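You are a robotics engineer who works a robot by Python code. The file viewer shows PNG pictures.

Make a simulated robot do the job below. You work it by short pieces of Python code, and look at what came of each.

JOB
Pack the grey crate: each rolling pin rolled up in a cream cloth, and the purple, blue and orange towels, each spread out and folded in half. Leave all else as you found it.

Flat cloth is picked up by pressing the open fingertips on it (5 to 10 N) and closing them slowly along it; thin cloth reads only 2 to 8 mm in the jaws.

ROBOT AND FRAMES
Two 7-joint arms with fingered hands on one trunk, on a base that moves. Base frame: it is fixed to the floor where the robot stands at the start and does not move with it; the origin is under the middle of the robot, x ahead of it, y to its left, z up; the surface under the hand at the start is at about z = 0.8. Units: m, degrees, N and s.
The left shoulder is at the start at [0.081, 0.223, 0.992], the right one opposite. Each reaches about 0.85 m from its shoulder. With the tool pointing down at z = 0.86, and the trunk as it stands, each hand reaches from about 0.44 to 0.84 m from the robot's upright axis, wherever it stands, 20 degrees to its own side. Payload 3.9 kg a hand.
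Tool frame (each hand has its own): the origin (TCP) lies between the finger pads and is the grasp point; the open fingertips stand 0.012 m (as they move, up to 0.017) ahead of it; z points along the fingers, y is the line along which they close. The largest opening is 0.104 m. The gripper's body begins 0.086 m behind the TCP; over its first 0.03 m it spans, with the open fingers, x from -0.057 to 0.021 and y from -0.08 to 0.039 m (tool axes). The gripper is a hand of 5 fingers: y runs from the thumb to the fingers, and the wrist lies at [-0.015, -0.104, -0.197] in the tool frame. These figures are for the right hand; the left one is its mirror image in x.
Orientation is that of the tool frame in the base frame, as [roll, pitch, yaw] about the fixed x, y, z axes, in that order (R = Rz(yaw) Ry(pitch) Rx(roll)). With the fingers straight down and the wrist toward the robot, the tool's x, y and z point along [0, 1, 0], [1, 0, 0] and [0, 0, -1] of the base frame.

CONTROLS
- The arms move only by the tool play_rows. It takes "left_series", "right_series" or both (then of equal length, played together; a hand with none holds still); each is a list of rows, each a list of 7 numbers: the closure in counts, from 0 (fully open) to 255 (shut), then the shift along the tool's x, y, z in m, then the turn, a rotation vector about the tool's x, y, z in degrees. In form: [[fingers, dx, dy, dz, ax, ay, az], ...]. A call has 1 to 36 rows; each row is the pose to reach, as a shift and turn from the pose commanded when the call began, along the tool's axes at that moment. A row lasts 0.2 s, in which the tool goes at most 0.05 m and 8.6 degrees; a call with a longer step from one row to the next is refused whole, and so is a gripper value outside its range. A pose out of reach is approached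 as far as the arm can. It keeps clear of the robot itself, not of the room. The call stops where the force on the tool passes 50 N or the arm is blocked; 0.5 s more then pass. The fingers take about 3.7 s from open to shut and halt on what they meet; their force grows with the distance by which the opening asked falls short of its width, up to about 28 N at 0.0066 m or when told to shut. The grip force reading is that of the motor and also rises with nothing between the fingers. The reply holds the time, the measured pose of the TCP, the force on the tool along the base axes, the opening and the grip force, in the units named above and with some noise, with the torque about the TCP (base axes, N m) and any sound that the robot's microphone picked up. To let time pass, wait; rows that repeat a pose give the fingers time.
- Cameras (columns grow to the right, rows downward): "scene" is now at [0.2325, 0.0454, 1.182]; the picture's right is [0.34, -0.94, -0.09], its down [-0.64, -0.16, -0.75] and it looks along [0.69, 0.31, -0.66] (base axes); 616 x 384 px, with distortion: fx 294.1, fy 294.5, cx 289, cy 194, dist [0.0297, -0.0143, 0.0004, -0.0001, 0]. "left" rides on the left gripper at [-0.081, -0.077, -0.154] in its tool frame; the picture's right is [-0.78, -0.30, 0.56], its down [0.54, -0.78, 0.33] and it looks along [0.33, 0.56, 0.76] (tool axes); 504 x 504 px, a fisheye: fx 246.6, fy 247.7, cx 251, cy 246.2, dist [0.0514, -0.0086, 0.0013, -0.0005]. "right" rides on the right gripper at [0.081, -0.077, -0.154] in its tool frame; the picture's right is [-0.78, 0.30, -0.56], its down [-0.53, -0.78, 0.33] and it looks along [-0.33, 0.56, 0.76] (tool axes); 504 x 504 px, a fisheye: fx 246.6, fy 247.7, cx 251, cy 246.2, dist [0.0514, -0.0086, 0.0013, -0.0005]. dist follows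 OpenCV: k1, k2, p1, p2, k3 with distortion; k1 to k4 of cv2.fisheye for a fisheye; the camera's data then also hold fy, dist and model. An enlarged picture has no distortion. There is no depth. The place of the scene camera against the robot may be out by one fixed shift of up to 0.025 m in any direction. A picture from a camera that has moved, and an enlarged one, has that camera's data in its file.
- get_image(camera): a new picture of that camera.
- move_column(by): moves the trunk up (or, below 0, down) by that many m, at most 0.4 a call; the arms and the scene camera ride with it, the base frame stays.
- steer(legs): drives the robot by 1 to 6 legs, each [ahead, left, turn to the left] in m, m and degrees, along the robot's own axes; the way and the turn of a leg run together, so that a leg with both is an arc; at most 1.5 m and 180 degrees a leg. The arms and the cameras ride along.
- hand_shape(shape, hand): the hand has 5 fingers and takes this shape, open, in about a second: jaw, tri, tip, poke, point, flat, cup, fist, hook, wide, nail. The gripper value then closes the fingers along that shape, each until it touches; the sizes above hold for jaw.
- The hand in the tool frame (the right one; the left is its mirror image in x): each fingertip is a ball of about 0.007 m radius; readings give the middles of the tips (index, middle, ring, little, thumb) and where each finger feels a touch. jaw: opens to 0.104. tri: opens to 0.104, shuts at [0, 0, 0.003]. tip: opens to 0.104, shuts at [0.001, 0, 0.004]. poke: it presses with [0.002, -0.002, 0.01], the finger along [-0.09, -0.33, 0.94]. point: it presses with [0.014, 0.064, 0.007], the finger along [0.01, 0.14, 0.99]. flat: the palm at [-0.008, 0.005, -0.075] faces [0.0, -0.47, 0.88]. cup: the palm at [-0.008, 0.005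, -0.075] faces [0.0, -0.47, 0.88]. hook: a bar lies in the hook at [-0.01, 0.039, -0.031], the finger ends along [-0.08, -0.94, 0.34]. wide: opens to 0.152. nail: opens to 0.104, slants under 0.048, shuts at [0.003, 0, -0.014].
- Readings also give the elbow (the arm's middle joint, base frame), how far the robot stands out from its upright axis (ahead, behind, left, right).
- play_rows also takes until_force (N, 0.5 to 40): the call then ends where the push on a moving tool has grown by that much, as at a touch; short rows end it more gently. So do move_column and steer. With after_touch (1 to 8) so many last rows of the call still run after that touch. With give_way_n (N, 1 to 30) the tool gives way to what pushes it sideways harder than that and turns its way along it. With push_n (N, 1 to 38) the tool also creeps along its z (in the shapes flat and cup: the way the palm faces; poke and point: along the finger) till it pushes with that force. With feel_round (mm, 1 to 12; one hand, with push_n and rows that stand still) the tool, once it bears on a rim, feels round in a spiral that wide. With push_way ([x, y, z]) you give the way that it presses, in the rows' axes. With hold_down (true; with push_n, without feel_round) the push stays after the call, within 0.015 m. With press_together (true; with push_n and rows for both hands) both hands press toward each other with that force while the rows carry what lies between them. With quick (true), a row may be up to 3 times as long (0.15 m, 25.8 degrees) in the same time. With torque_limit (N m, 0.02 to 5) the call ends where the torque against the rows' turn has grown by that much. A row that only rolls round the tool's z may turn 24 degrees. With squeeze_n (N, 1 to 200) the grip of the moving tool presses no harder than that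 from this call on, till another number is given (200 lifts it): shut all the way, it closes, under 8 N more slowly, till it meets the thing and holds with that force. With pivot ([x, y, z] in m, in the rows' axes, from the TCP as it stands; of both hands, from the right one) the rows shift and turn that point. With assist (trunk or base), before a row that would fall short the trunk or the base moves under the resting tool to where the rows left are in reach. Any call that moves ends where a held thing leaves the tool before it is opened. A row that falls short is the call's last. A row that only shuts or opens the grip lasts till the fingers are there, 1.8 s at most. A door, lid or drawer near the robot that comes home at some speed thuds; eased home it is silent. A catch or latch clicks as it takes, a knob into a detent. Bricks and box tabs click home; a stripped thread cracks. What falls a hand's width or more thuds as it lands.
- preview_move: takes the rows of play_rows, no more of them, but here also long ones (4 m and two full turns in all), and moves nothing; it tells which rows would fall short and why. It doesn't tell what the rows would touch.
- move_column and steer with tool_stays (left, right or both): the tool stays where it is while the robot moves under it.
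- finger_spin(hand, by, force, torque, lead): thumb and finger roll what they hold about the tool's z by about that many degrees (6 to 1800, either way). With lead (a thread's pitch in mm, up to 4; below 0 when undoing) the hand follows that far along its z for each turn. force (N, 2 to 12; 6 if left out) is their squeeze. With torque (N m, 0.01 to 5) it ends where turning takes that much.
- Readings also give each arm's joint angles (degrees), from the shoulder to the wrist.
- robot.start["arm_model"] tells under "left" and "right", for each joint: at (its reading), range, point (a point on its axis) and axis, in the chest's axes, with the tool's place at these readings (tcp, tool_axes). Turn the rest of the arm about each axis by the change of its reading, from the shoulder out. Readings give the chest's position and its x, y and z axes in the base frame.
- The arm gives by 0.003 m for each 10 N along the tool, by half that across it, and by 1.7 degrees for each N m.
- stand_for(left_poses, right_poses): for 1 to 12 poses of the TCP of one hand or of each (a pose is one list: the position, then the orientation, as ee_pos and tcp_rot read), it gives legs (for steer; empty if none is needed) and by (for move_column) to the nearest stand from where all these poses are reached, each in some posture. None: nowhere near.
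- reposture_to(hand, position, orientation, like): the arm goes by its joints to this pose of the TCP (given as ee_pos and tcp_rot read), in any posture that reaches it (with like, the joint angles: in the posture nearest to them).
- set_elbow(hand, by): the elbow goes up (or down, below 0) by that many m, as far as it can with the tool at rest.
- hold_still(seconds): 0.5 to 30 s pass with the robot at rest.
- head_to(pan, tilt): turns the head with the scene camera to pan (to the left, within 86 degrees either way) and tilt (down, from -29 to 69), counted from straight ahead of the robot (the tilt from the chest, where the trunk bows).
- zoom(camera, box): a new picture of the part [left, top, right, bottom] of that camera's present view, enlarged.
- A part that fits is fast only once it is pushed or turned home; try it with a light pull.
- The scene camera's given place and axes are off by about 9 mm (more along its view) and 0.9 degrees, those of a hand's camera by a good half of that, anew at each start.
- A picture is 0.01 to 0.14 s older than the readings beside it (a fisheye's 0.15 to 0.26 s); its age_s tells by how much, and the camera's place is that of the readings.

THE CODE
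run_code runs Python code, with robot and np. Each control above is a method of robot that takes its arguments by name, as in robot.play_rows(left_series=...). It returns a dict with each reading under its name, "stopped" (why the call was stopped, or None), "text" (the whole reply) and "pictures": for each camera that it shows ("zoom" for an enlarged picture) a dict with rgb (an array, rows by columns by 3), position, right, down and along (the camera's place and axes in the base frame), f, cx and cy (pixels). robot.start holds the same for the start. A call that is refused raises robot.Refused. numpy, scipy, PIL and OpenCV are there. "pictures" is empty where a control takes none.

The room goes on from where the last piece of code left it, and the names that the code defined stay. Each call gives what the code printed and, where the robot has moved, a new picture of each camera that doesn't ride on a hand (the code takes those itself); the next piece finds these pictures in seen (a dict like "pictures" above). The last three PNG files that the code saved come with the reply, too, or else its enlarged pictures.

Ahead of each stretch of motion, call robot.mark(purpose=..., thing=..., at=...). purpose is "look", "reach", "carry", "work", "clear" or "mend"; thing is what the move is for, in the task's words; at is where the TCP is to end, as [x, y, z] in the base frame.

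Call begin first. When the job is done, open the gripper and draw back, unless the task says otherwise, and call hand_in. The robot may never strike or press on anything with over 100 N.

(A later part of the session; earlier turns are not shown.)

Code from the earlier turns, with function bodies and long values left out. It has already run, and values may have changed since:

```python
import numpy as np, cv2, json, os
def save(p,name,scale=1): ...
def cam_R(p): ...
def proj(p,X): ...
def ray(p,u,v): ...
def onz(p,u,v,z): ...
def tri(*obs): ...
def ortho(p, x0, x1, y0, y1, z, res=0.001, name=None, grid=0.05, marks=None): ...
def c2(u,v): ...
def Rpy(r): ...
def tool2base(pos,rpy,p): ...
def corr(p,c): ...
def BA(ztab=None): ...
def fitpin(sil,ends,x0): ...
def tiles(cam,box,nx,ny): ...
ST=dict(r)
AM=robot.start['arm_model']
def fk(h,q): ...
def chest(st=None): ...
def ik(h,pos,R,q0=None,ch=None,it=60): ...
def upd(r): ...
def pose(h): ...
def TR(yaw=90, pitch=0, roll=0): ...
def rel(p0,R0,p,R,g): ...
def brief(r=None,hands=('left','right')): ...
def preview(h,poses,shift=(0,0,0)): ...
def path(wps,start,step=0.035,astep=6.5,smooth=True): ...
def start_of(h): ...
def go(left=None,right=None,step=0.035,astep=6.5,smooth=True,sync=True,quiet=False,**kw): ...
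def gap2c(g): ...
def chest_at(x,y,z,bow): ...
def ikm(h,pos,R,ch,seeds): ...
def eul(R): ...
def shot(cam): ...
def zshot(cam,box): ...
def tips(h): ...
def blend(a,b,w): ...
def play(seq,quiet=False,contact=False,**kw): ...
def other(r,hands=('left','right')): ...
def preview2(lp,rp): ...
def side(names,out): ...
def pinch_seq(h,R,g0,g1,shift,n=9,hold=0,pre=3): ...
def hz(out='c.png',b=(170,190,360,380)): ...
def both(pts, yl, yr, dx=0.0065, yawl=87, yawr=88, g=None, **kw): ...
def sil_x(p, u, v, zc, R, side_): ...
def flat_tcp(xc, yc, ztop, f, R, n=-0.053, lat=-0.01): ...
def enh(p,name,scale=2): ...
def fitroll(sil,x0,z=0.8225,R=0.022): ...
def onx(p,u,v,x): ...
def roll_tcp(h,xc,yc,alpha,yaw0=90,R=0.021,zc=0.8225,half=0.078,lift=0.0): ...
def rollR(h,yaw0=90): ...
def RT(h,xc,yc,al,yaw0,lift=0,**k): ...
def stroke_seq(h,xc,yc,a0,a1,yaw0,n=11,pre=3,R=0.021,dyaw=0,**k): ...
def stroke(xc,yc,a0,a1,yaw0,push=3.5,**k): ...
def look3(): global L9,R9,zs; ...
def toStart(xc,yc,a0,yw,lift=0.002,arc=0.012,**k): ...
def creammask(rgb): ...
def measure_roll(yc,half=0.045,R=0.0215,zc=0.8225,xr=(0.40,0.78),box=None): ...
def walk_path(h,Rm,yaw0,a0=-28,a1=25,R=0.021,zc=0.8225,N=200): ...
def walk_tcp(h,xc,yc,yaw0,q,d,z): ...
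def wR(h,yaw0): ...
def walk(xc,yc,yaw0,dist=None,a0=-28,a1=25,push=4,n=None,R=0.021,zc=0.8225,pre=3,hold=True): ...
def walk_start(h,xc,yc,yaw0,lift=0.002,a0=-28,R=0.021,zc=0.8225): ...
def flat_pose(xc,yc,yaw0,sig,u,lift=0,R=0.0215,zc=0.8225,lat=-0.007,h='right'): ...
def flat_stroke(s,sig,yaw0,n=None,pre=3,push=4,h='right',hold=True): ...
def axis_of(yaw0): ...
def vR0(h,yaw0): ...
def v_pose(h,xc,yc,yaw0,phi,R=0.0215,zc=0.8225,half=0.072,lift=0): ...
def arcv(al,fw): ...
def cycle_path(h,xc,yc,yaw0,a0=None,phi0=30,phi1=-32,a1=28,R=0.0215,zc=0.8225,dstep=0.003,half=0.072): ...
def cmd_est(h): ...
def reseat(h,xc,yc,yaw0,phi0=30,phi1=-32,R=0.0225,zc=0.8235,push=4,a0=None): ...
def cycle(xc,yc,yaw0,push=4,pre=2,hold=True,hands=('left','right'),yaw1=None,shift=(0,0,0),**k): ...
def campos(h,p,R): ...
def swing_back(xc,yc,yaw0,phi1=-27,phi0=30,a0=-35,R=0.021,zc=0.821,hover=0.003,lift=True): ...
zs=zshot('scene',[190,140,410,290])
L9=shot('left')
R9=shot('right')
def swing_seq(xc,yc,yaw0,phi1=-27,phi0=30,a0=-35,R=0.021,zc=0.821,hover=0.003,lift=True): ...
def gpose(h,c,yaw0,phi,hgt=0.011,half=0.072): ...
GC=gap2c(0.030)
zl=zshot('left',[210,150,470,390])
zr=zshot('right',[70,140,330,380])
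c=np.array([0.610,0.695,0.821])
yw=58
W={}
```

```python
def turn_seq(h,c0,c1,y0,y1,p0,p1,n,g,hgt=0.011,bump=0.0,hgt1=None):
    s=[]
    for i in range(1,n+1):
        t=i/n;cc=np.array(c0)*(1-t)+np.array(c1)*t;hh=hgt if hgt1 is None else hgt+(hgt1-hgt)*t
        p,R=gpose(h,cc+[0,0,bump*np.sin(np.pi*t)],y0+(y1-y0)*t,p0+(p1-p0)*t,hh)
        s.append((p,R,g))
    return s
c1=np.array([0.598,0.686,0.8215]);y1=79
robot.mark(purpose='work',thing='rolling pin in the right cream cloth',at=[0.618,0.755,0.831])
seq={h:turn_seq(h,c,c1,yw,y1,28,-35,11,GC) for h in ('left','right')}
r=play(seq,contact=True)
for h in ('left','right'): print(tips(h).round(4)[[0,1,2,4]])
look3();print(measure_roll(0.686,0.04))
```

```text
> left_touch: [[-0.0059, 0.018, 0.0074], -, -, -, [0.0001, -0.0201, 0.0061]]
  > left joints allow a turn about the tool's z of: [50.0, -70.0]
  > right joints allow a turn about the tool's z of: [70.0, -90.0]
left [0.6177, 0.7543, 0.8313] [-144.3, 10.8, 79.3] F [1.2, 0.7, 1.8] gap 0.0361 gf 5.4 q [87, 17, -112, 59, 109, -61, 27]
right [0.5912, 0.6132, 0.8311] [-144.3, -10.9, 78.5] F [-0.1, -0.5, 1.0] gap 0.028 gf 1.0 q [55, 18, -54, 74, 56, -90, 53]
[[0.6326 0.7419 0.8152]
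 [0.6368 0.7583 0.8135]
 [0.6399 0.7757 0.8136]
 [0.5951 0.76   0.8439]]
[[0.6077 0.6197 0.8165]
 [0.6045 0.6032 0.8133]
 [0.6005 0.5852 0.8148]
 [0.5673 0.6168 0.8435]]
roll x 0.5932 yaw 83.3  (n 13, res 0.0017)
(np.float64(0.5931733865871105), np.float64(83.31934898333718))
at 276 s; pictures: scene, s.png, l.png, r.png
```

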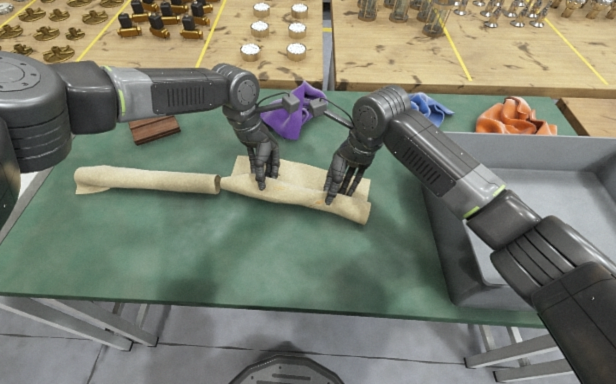

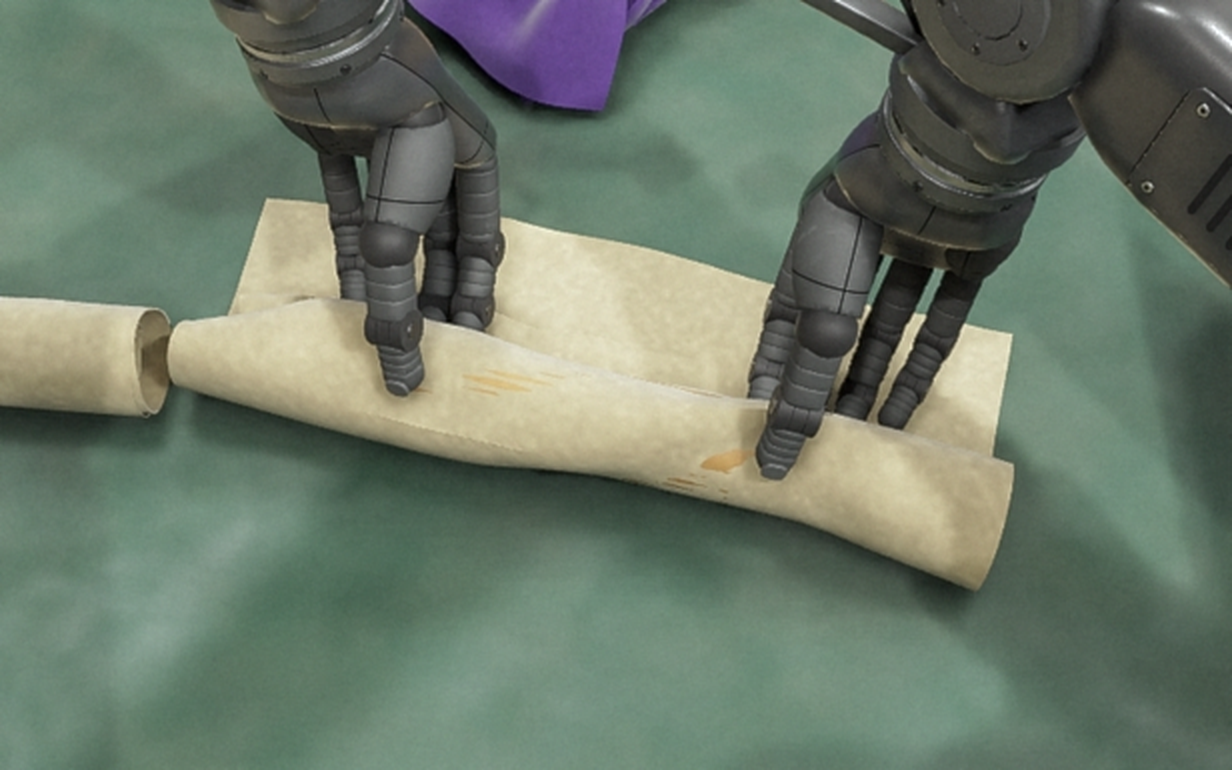

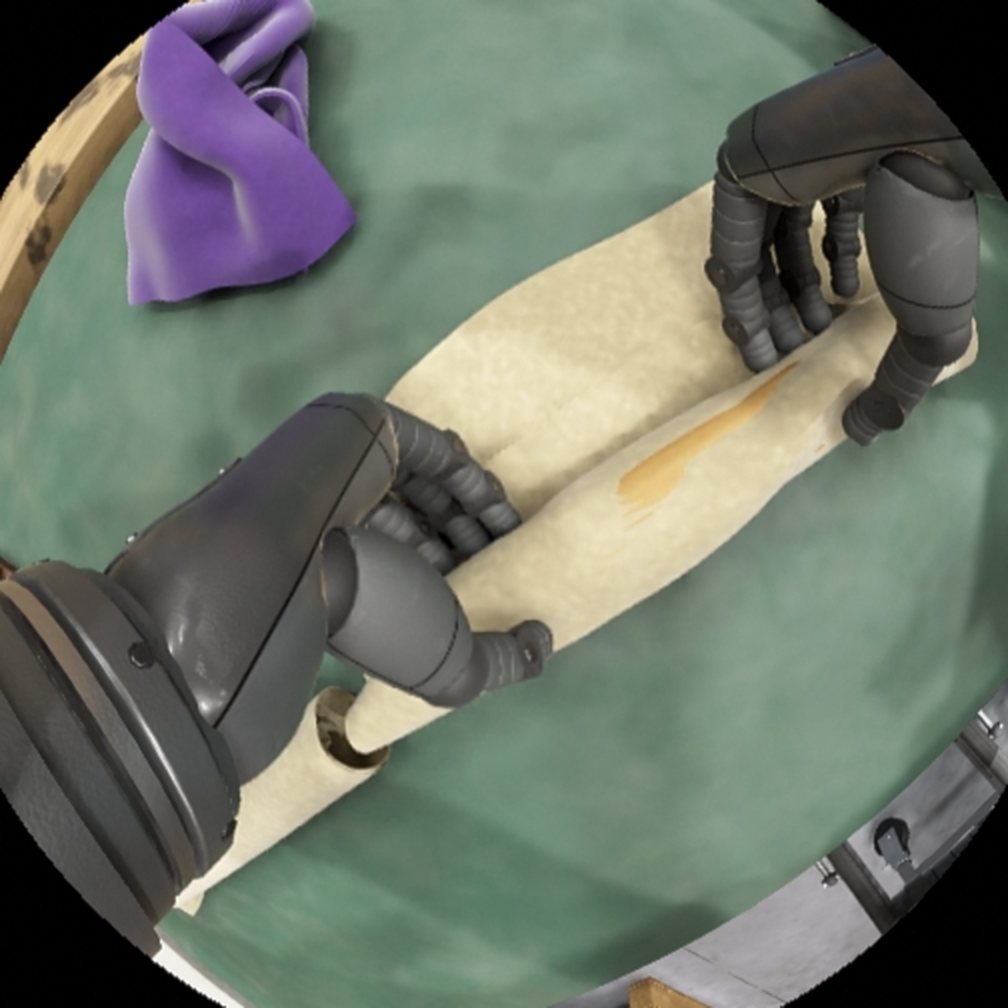

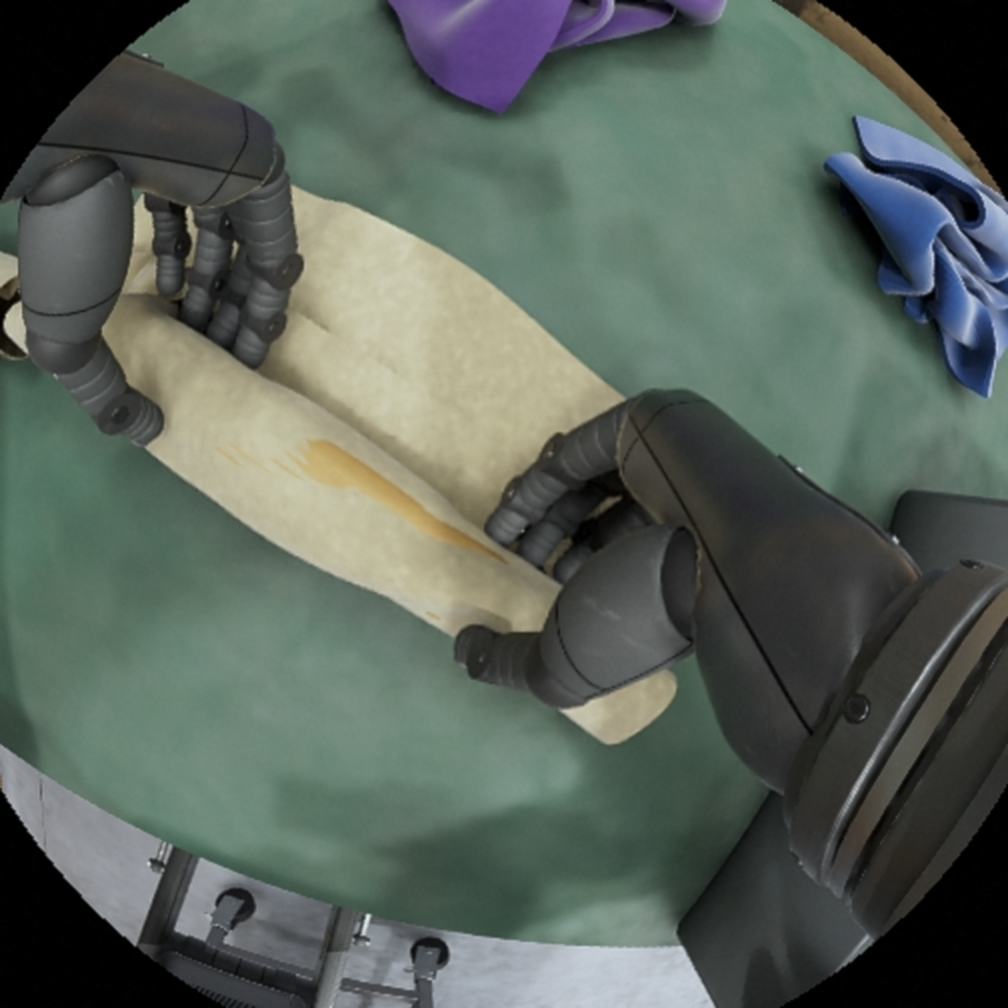

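```python
GO=gap2c(0.053);GC=gap2c(0.022)
def swing_open(h,c0,c1,y0,y1,p0=-35,p1=28,n=9,h0=0.009,h1=0.008):
    s=turn_seq(h,c0,c1,y0,y1,p0,p1,n,GO,hgt=h0+0.003,bump=0.007,hgt1=h1)
    return s
c=np.array([0.5965,0.686,0.821]);yw=78.3
p,R,g=start_of('right')
s=[(p+[0,0,0.002],R,gap2c(0.040)),(p+[0,0,0.004],R,gap2c(0.05))]+swing_open('right',c,c,yw,yw)
s+=[(s[-1][0],s[-1][1],GC)]
r=play({'right':s},contact=True,squeeze_n=10)
for h in ('left','right'): print(tips(h).round(4)[[0,1,2,4]])
print(ST['right_elbow'],ST['left_elbow'])
look3()
```

```text
> left_touch: [[-0.0062, 0.0189, 0.0072], -, -, -, [0.0002, -0.0196, 0.0059]]
  > right joints allow a turn about the tool's z of: [90.0, -110.0]
right [0.578, 0.616, 0.8292] [152.1, -5.1, 87.8] F [0.1, -0.1, 3.0] gap 0.0339 gf 10.2 q [38, 29, -74, 110, -21, -75, 86]
[[0.633  0.7419 0.8155]
 [0.6371 0.7583 0.8138]
 [0.6394 0.7769 0.8143]
 [0.5953 0.7599 0.8442]]
[[0.6023 0.6199 0.8381]
 [0.6003 0.6041 0.8359]
 [0.596  0.586  0.8361]
 [0.5549 0.6183 0.814 ]]
[0.289, 0.312, 0.955] [0.433, 0.975, 1.1591]
at 281 s; pictures: scene, s.png, l.png, r.png
```

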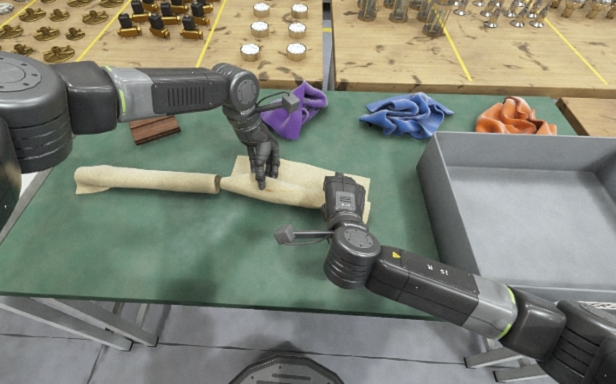

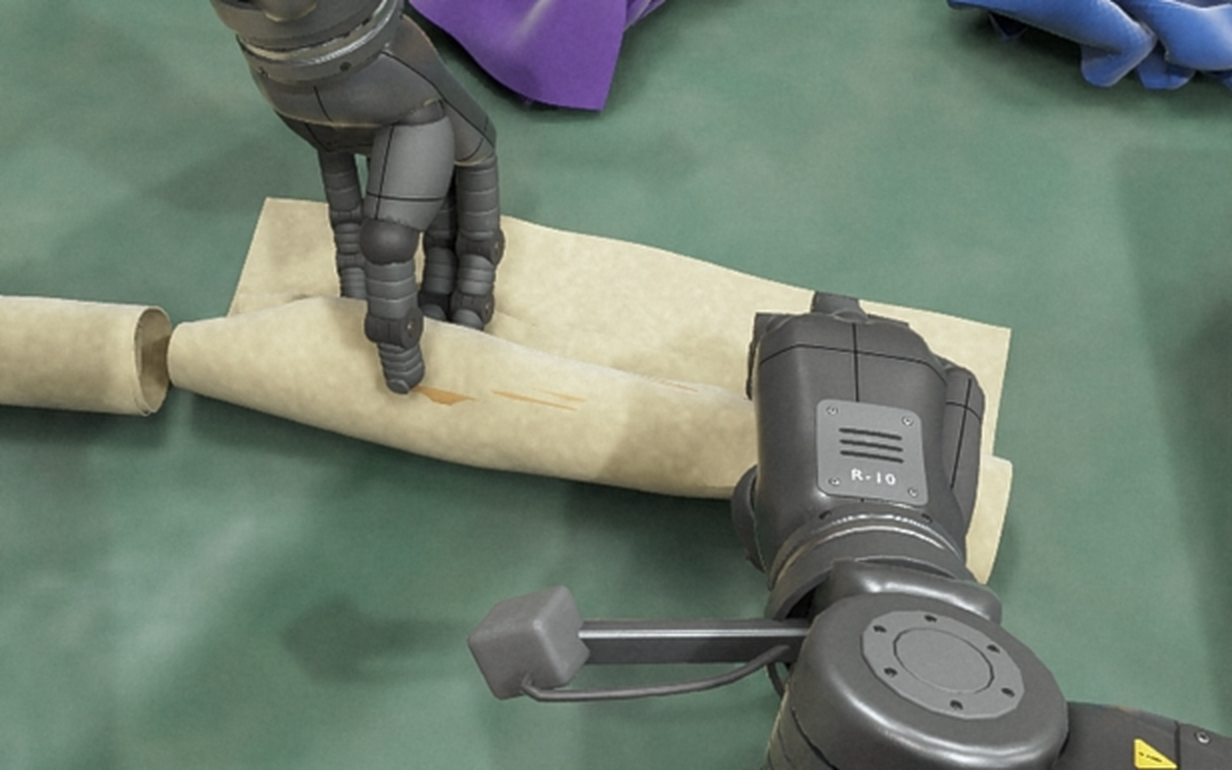

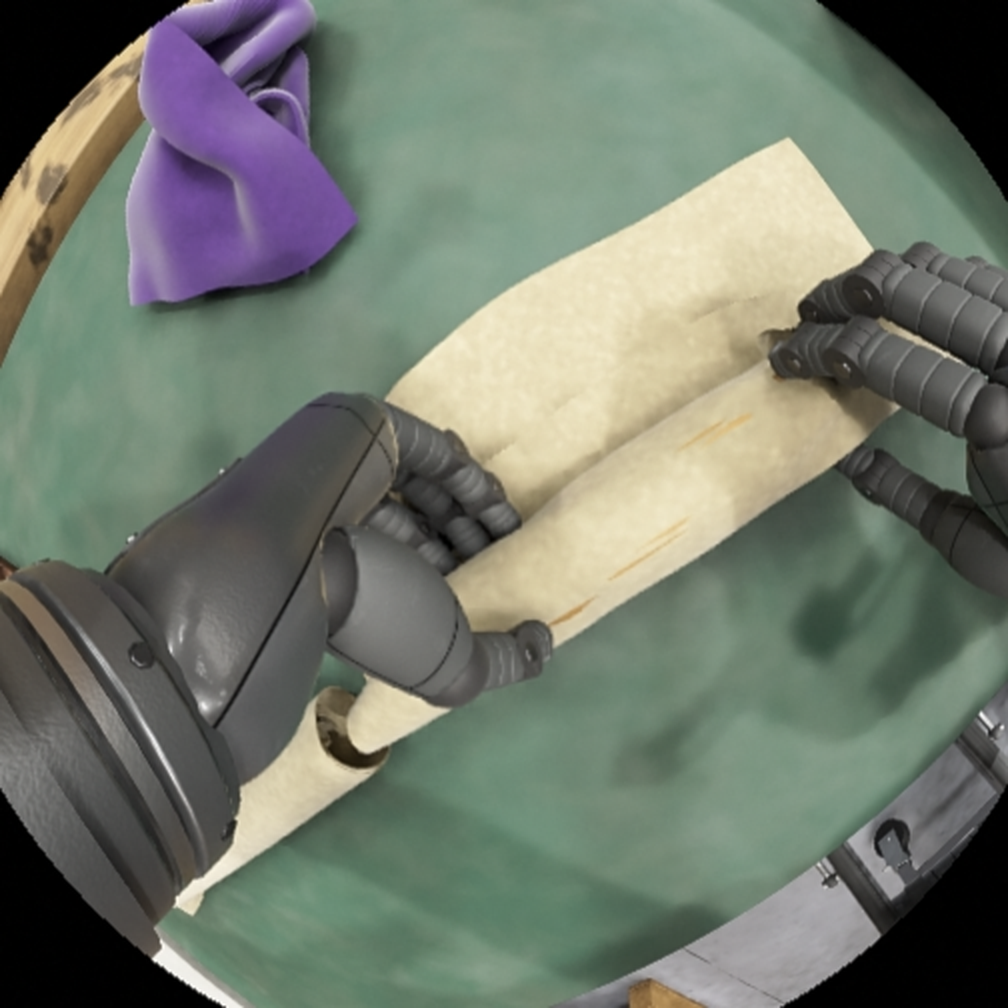

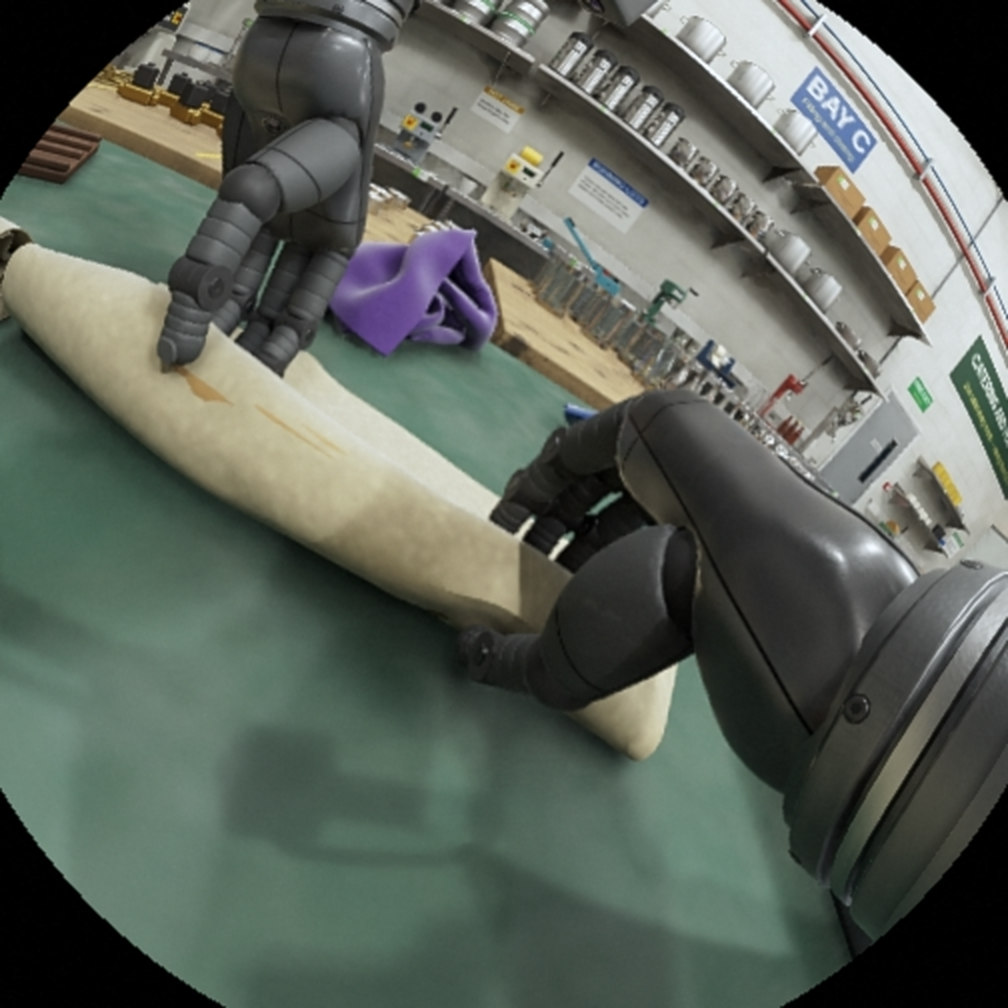

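```python
def hoh(drv,c0,c1,y0,y1,close=True,p0=28,p1=-35,n=9):
    oth='left' if drv=='right' else 'right'
    pd,Rd,_=start_of(drv);po,Ro,_=start_of(oth)
    sd=[(pd,Rd,GC)]*2+turn_seq(drv,c0,c1,y0,y1,p0,p1,n,GC,hgt=0.008,bump=0.001)
    so=[(po+[0,0,0.0015],Ro,gap2c(0.042)),(po+[0,0,0.004],Ro,gap2c(0.051))]+swing_open(oth,c0,c1,y0,y1,n=n)
    if close:
        sd+=[sd[-1]];so+=[(so[-1][0],so[-1][1],GC)]
    seq={drv:sd,oth:so}
    print('min camera gap',min(round(float(np.linalg.norm(campos('left',*a[:2])-campos('right',*b[:2]))),3) for a,b in zip(seq['left'],seq['right'])))
    r=play(seq,contact=True,squeeze_n=10)
    print('elbows',ST['left_elbow'],ST['right_elbow'])
    return r
c1=np.array([0.592,0.675,0.821]);y1=85
robot.mark(purpose='work',thing='rolling pin in the right cream cloth',at=[0.59,0.603,0.828])
r=hoh('right',c,c1,yw,y1);c,yw=c1,y1
for h in ('left','right'): print(tips(h).round(4)[[0,1,2,4]])
look3()
```

```text
min camera gap 0.053
  > left_touch: [-, [0.0101, 0.0194, 0.0043], -, -, [0.0001, -0.0215, 0.0042]]
  > left joints allow a turn about the tool's z of: [330.0, -120.0]
  > right joints allow a turn about the tool's z of: [80.0, -80.0]
right [0.5913, 0.6034, 0.829] [-144.7, -11.1, 84.6] F [0.2, -0.1, 4.2] gap 0.0325 gf 9.7 q [58, 20, -59, 73, 61, -86, 47]
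left [0.5947, 0.7466, 0.8289] [152.2, 5.0, 75.5] F [0.3, 0.2, 2.0] gap 0.0344 gf 10.5 q [72, 37, -112, 110, -14, -59, 111]
elbows [0.369, 1.082, 1.092] [0.377, 0.354, 1.026]
[[0.618  0.7349 0.8379]
 [0.6203 0.7513 0.8361]
 [0.6223 0.7695 0.8365]
 [0.572  0.7509 0.8125]]
[[0.6097 0.6102 0.8132]
 [0.607  0.5948 0.8109]
 [0.6049 0.577  0.8124]
 [0.5678 0.6053 0.8421]]
at 285 s; pictures: scene, s.png, l.png, r.png
```

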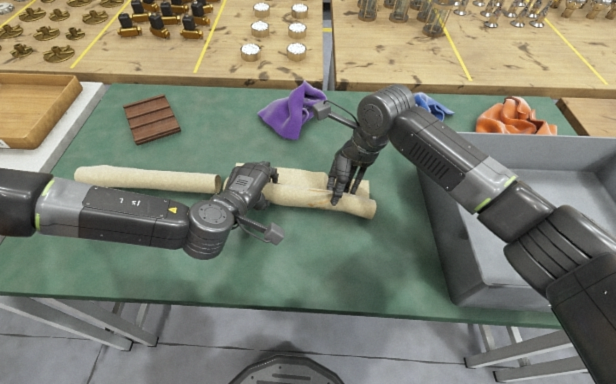

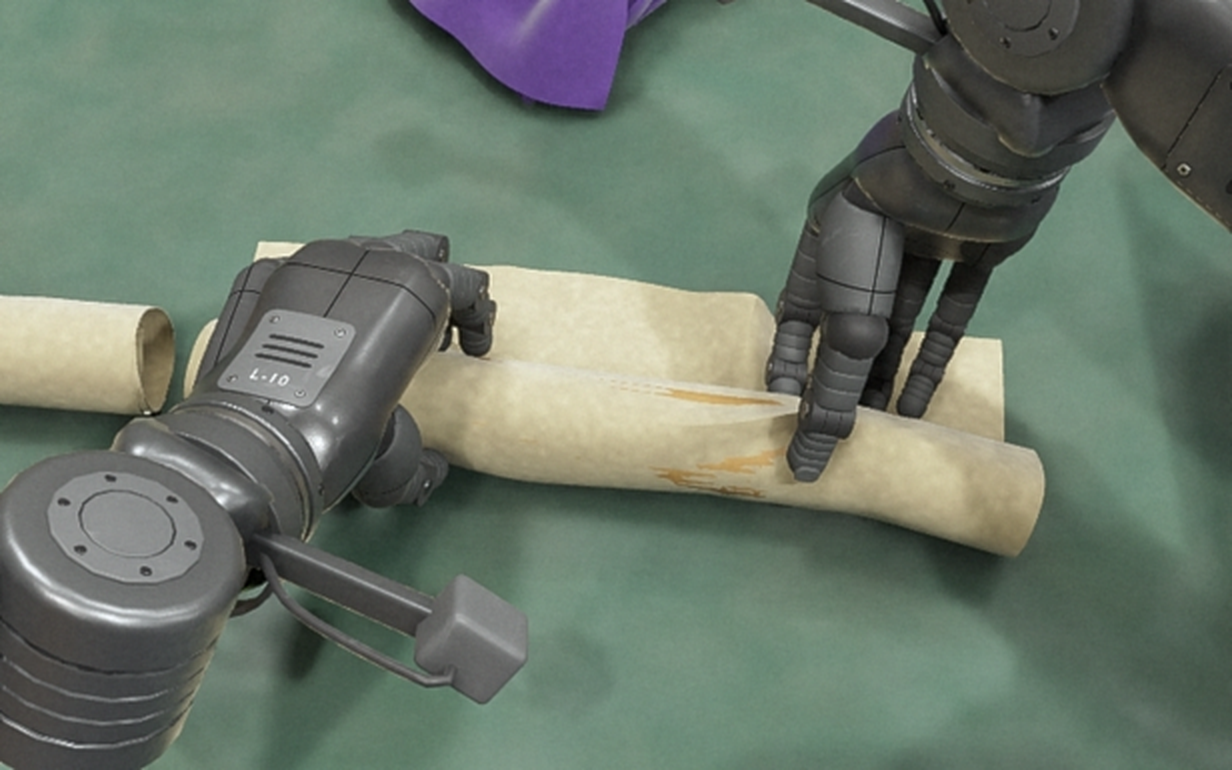

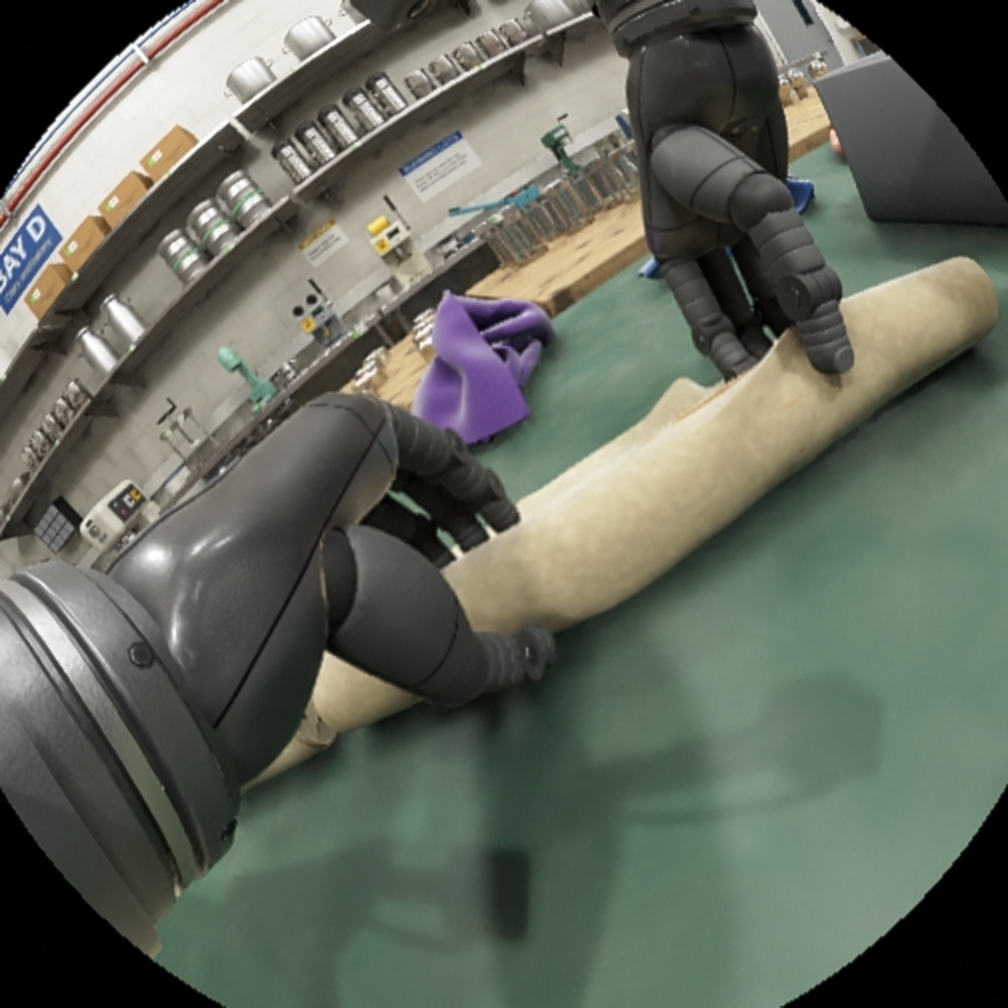

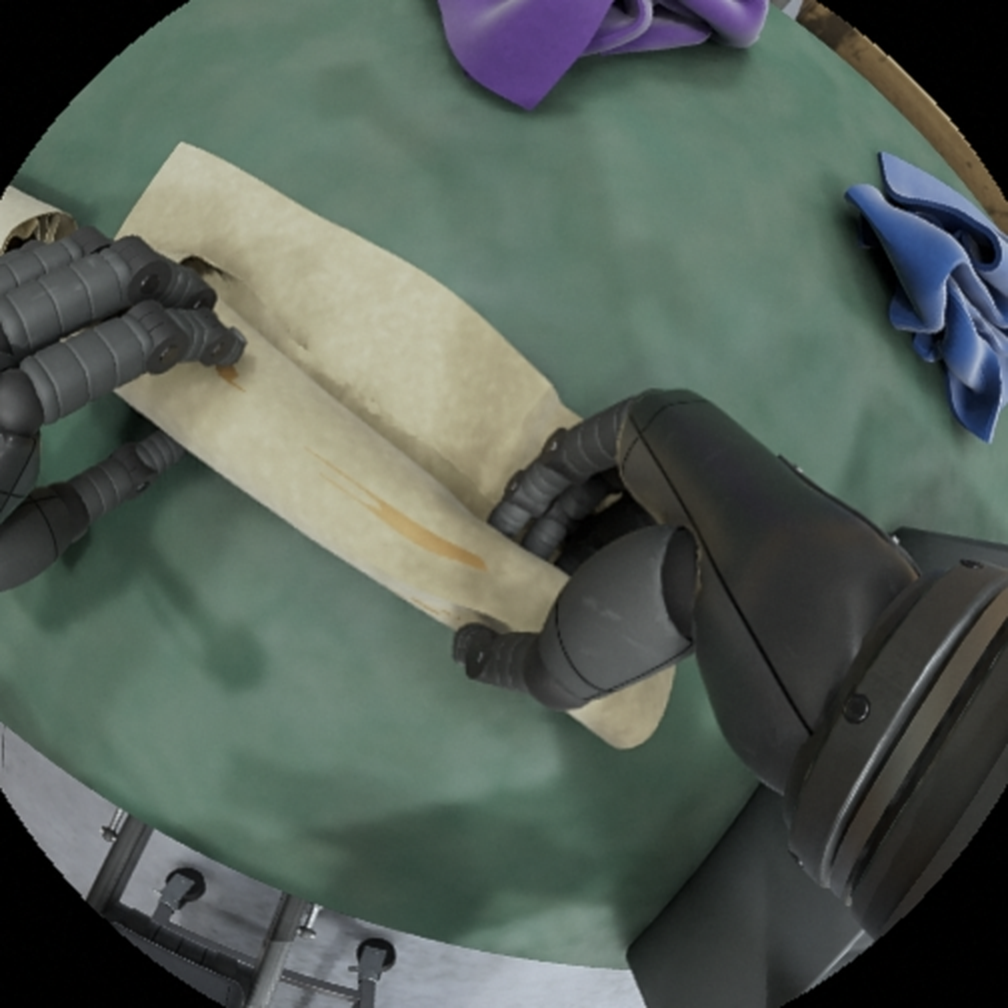

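```python
for (u,v) in [(258,242),(600,278),(1002,340)]: print('tail',np.round(onz(zs,*c2(u,v),0.801),4))
c1=np.array([0.594,0.670,0.8212]);y1=88
robot.mark(purpose='work',thing='rolling pin in the right cream cloth',at=[0.601,0.742,0.828])
r=hoh('left',c,c1,yw,y1);c,yw=c1,y1
if not r['stopped'] and ST['right_finger_gap']>0.028:
    c1=np.array([0.596,0.668,0.8215]);y1=89.5
    r=hoh('right',c,c1,yw,y1);c,yw=c1,y1
for h in ('left','right'): print(tips(h).round(4)[[0,1,2,4]])
look3()
```

```text
tail [0.6969 0.8421 0.801 ]
tail [0.6859 0.688  0.801 ]
tail [0.6627 0.5145 0.801 ]
min camera gap 0.053
  > left_touch: [-, [0.0098, 0.0186, 0.005], -, -, [-0.0001, -0.0209, 0.0035]]
  > left joints allow a turn about the tool's z of: [70.0, -70.0]
  > right joints allow a turn about the tool's z of: [110.0, -330.0]
left [0.6012, 0.7409, 0.8283] [-144.6, 11.0, 88.1] F [0.8, -1.7, 1.4] gap 0.0342 gf 9.9 q [87, 20, -112, 67, 103, -58, 42]
right [0.5876, 0.5974, 0.8286] [152.3, -5.1, 97.3] F [0.9, 1.8, 2.1] gap 0.0364 gf 9.9 q [35, 35, -68, 111, -16, -60, 78]
elbows [0.429, 0.99, 1.161] [0.268, 0.279, 0.963]
min camera gap 0.053
  > left_touch: [-, [0.0111, 0.019, 0.0062], -, -, -]
  > left joints allow a turn about the tool's z of: [330.0, -110.0]
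  > right joints allow a turn about the tool's z of: [70.0, -70.0]
right [0.6005, 0.596, 0.8291] [-144.4, -10.8, 89.1] F [-0.3, -0.3, 2.7] gap 0.0356 gf 10.3 q [61, 20, -62, 68, 65, -85, 41]
left [0.5931, 0.7401, 0.8302] [151.9, 4.9, 79.9] F [1.1, 0.2, 2.9] gap 0.037 gf 10.0 q [78, 32, -120, 110, -10, -67, 119]
elbows [0.393, 1.056, 1.112] [0.385, 0.358, 1.039]
[[0.6174 0.7306 0.8401]
 [0.6201 0.7481 0.8382]
 [0.6188 0.7643 0.8384]
 [0.5713 0.7427 0.8148]]
[[0.6181 0.6047 0.8128]
 [0.6174 0.5881 0.8108]
 [0.6164 0.5715 0.8115]
 [0.5761 0.5953 0.8427]]
at 293 s; pictures: scene, s.png, l.png, r.png
```

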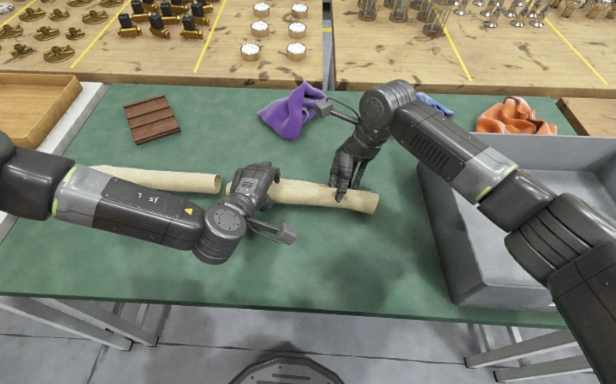

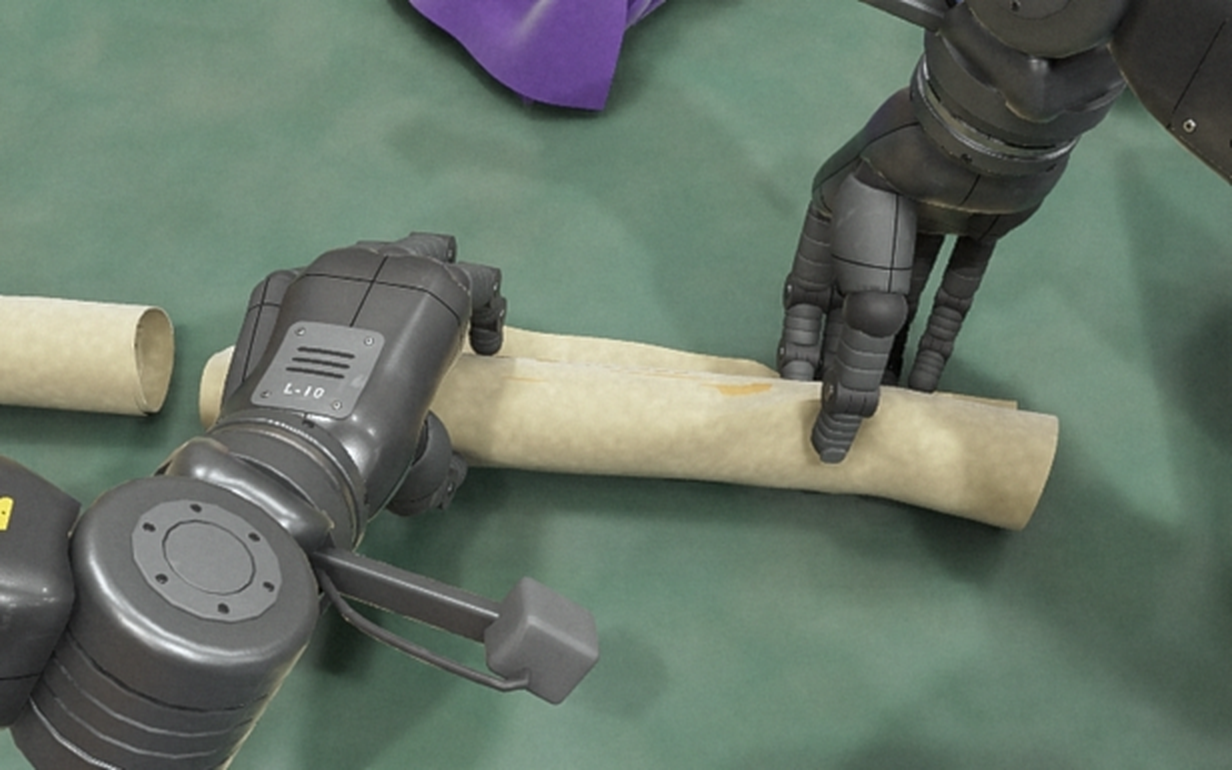

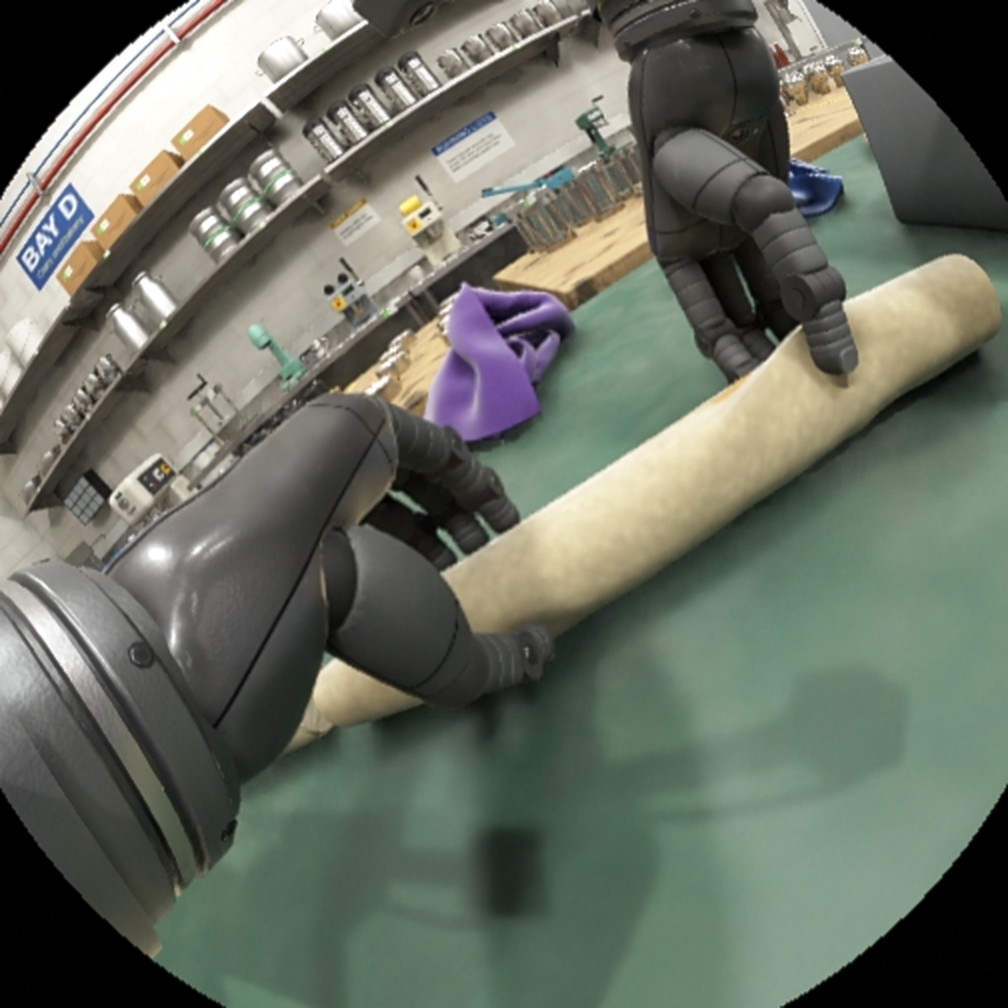

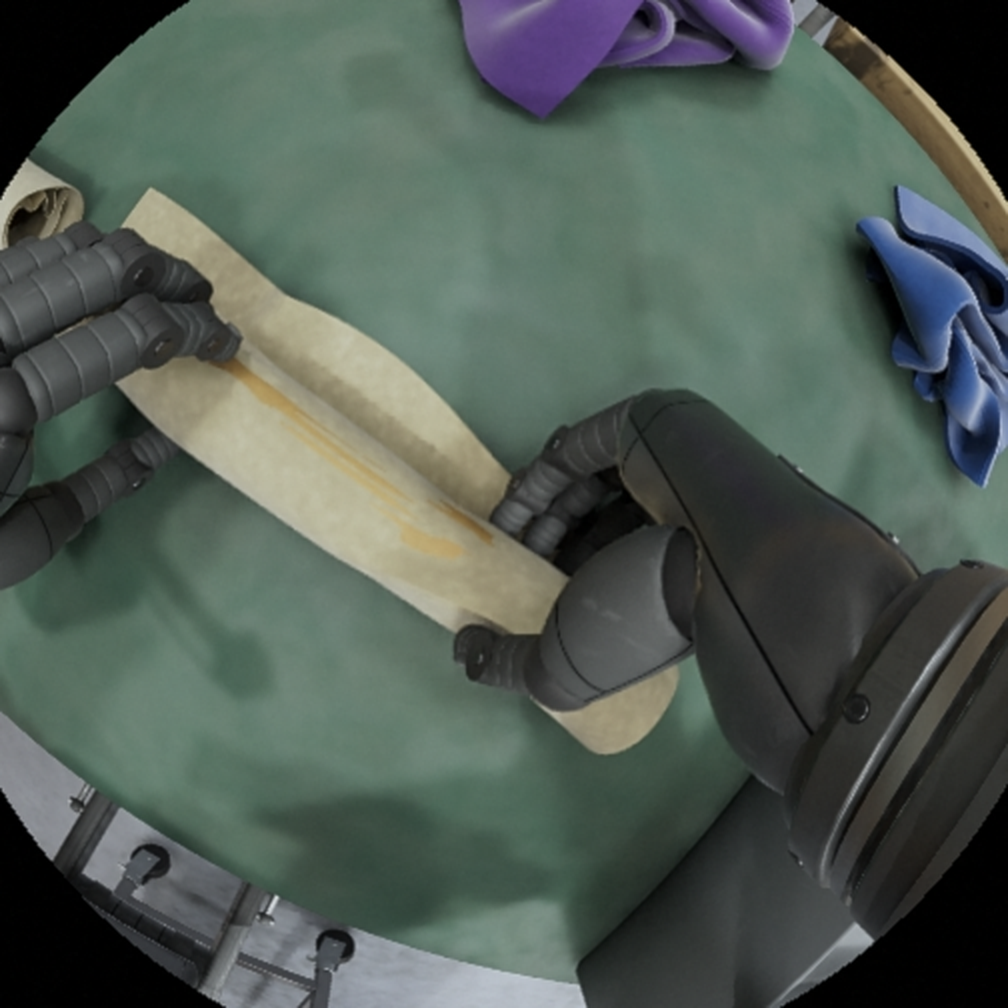

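```python
c1=np.array([0.597,0.668,0.8215]);y1=90
robot.mark(purpose='work',thing='rolling pin in the right cream cloth',at=[0.602,0.740,0.828])
r=hoh('left',c,c1,yw,y1);c,yw=c1,y1
look3()
print(AM['left']['range'])
za=zshot('scene',[60,140,240,252]);save(za,'a.png',2)
```

```text
min camera gap 0.053
  > left_touch: [[-0.0074, 0.0197, 0.0056], [0.0111, 0.0179, 0.005], -, -, -]
  > left joints allow a turn about the tool's z of: [70.0, -70.0]
  > right joints allow a turn about the tool's z of: [110.0, -330.0]
left [0.6025, 0.739, 0.8295] [-144.3, 11.1, 90.3] F [1.3, 0.1, 2.8] gap 0.035 gf 9.8 q [88, 19, -113, 67, 104, -57, 44]
right [0.5935, 0.5957, 0.8303] [151.9, -5.4, 99.5] F [0.8, 0.6, 4.1] gap 0.0322 gf 9.8 q [36, 36, -68, 110, -15, -56, 78]
elbows [0.429, 0.989, 1.164] [0.27, 0.273, 0.969]
[[-66.0, 170.0], [-23.0, 147.0], [-147.0, 147.0], [2.0, 144.0], [-164.0, 164.0], [-115.0, 115.0], [-172.0, 172.0]]
at 297 s; pictures: scene, l.png, r.png, a.png
```

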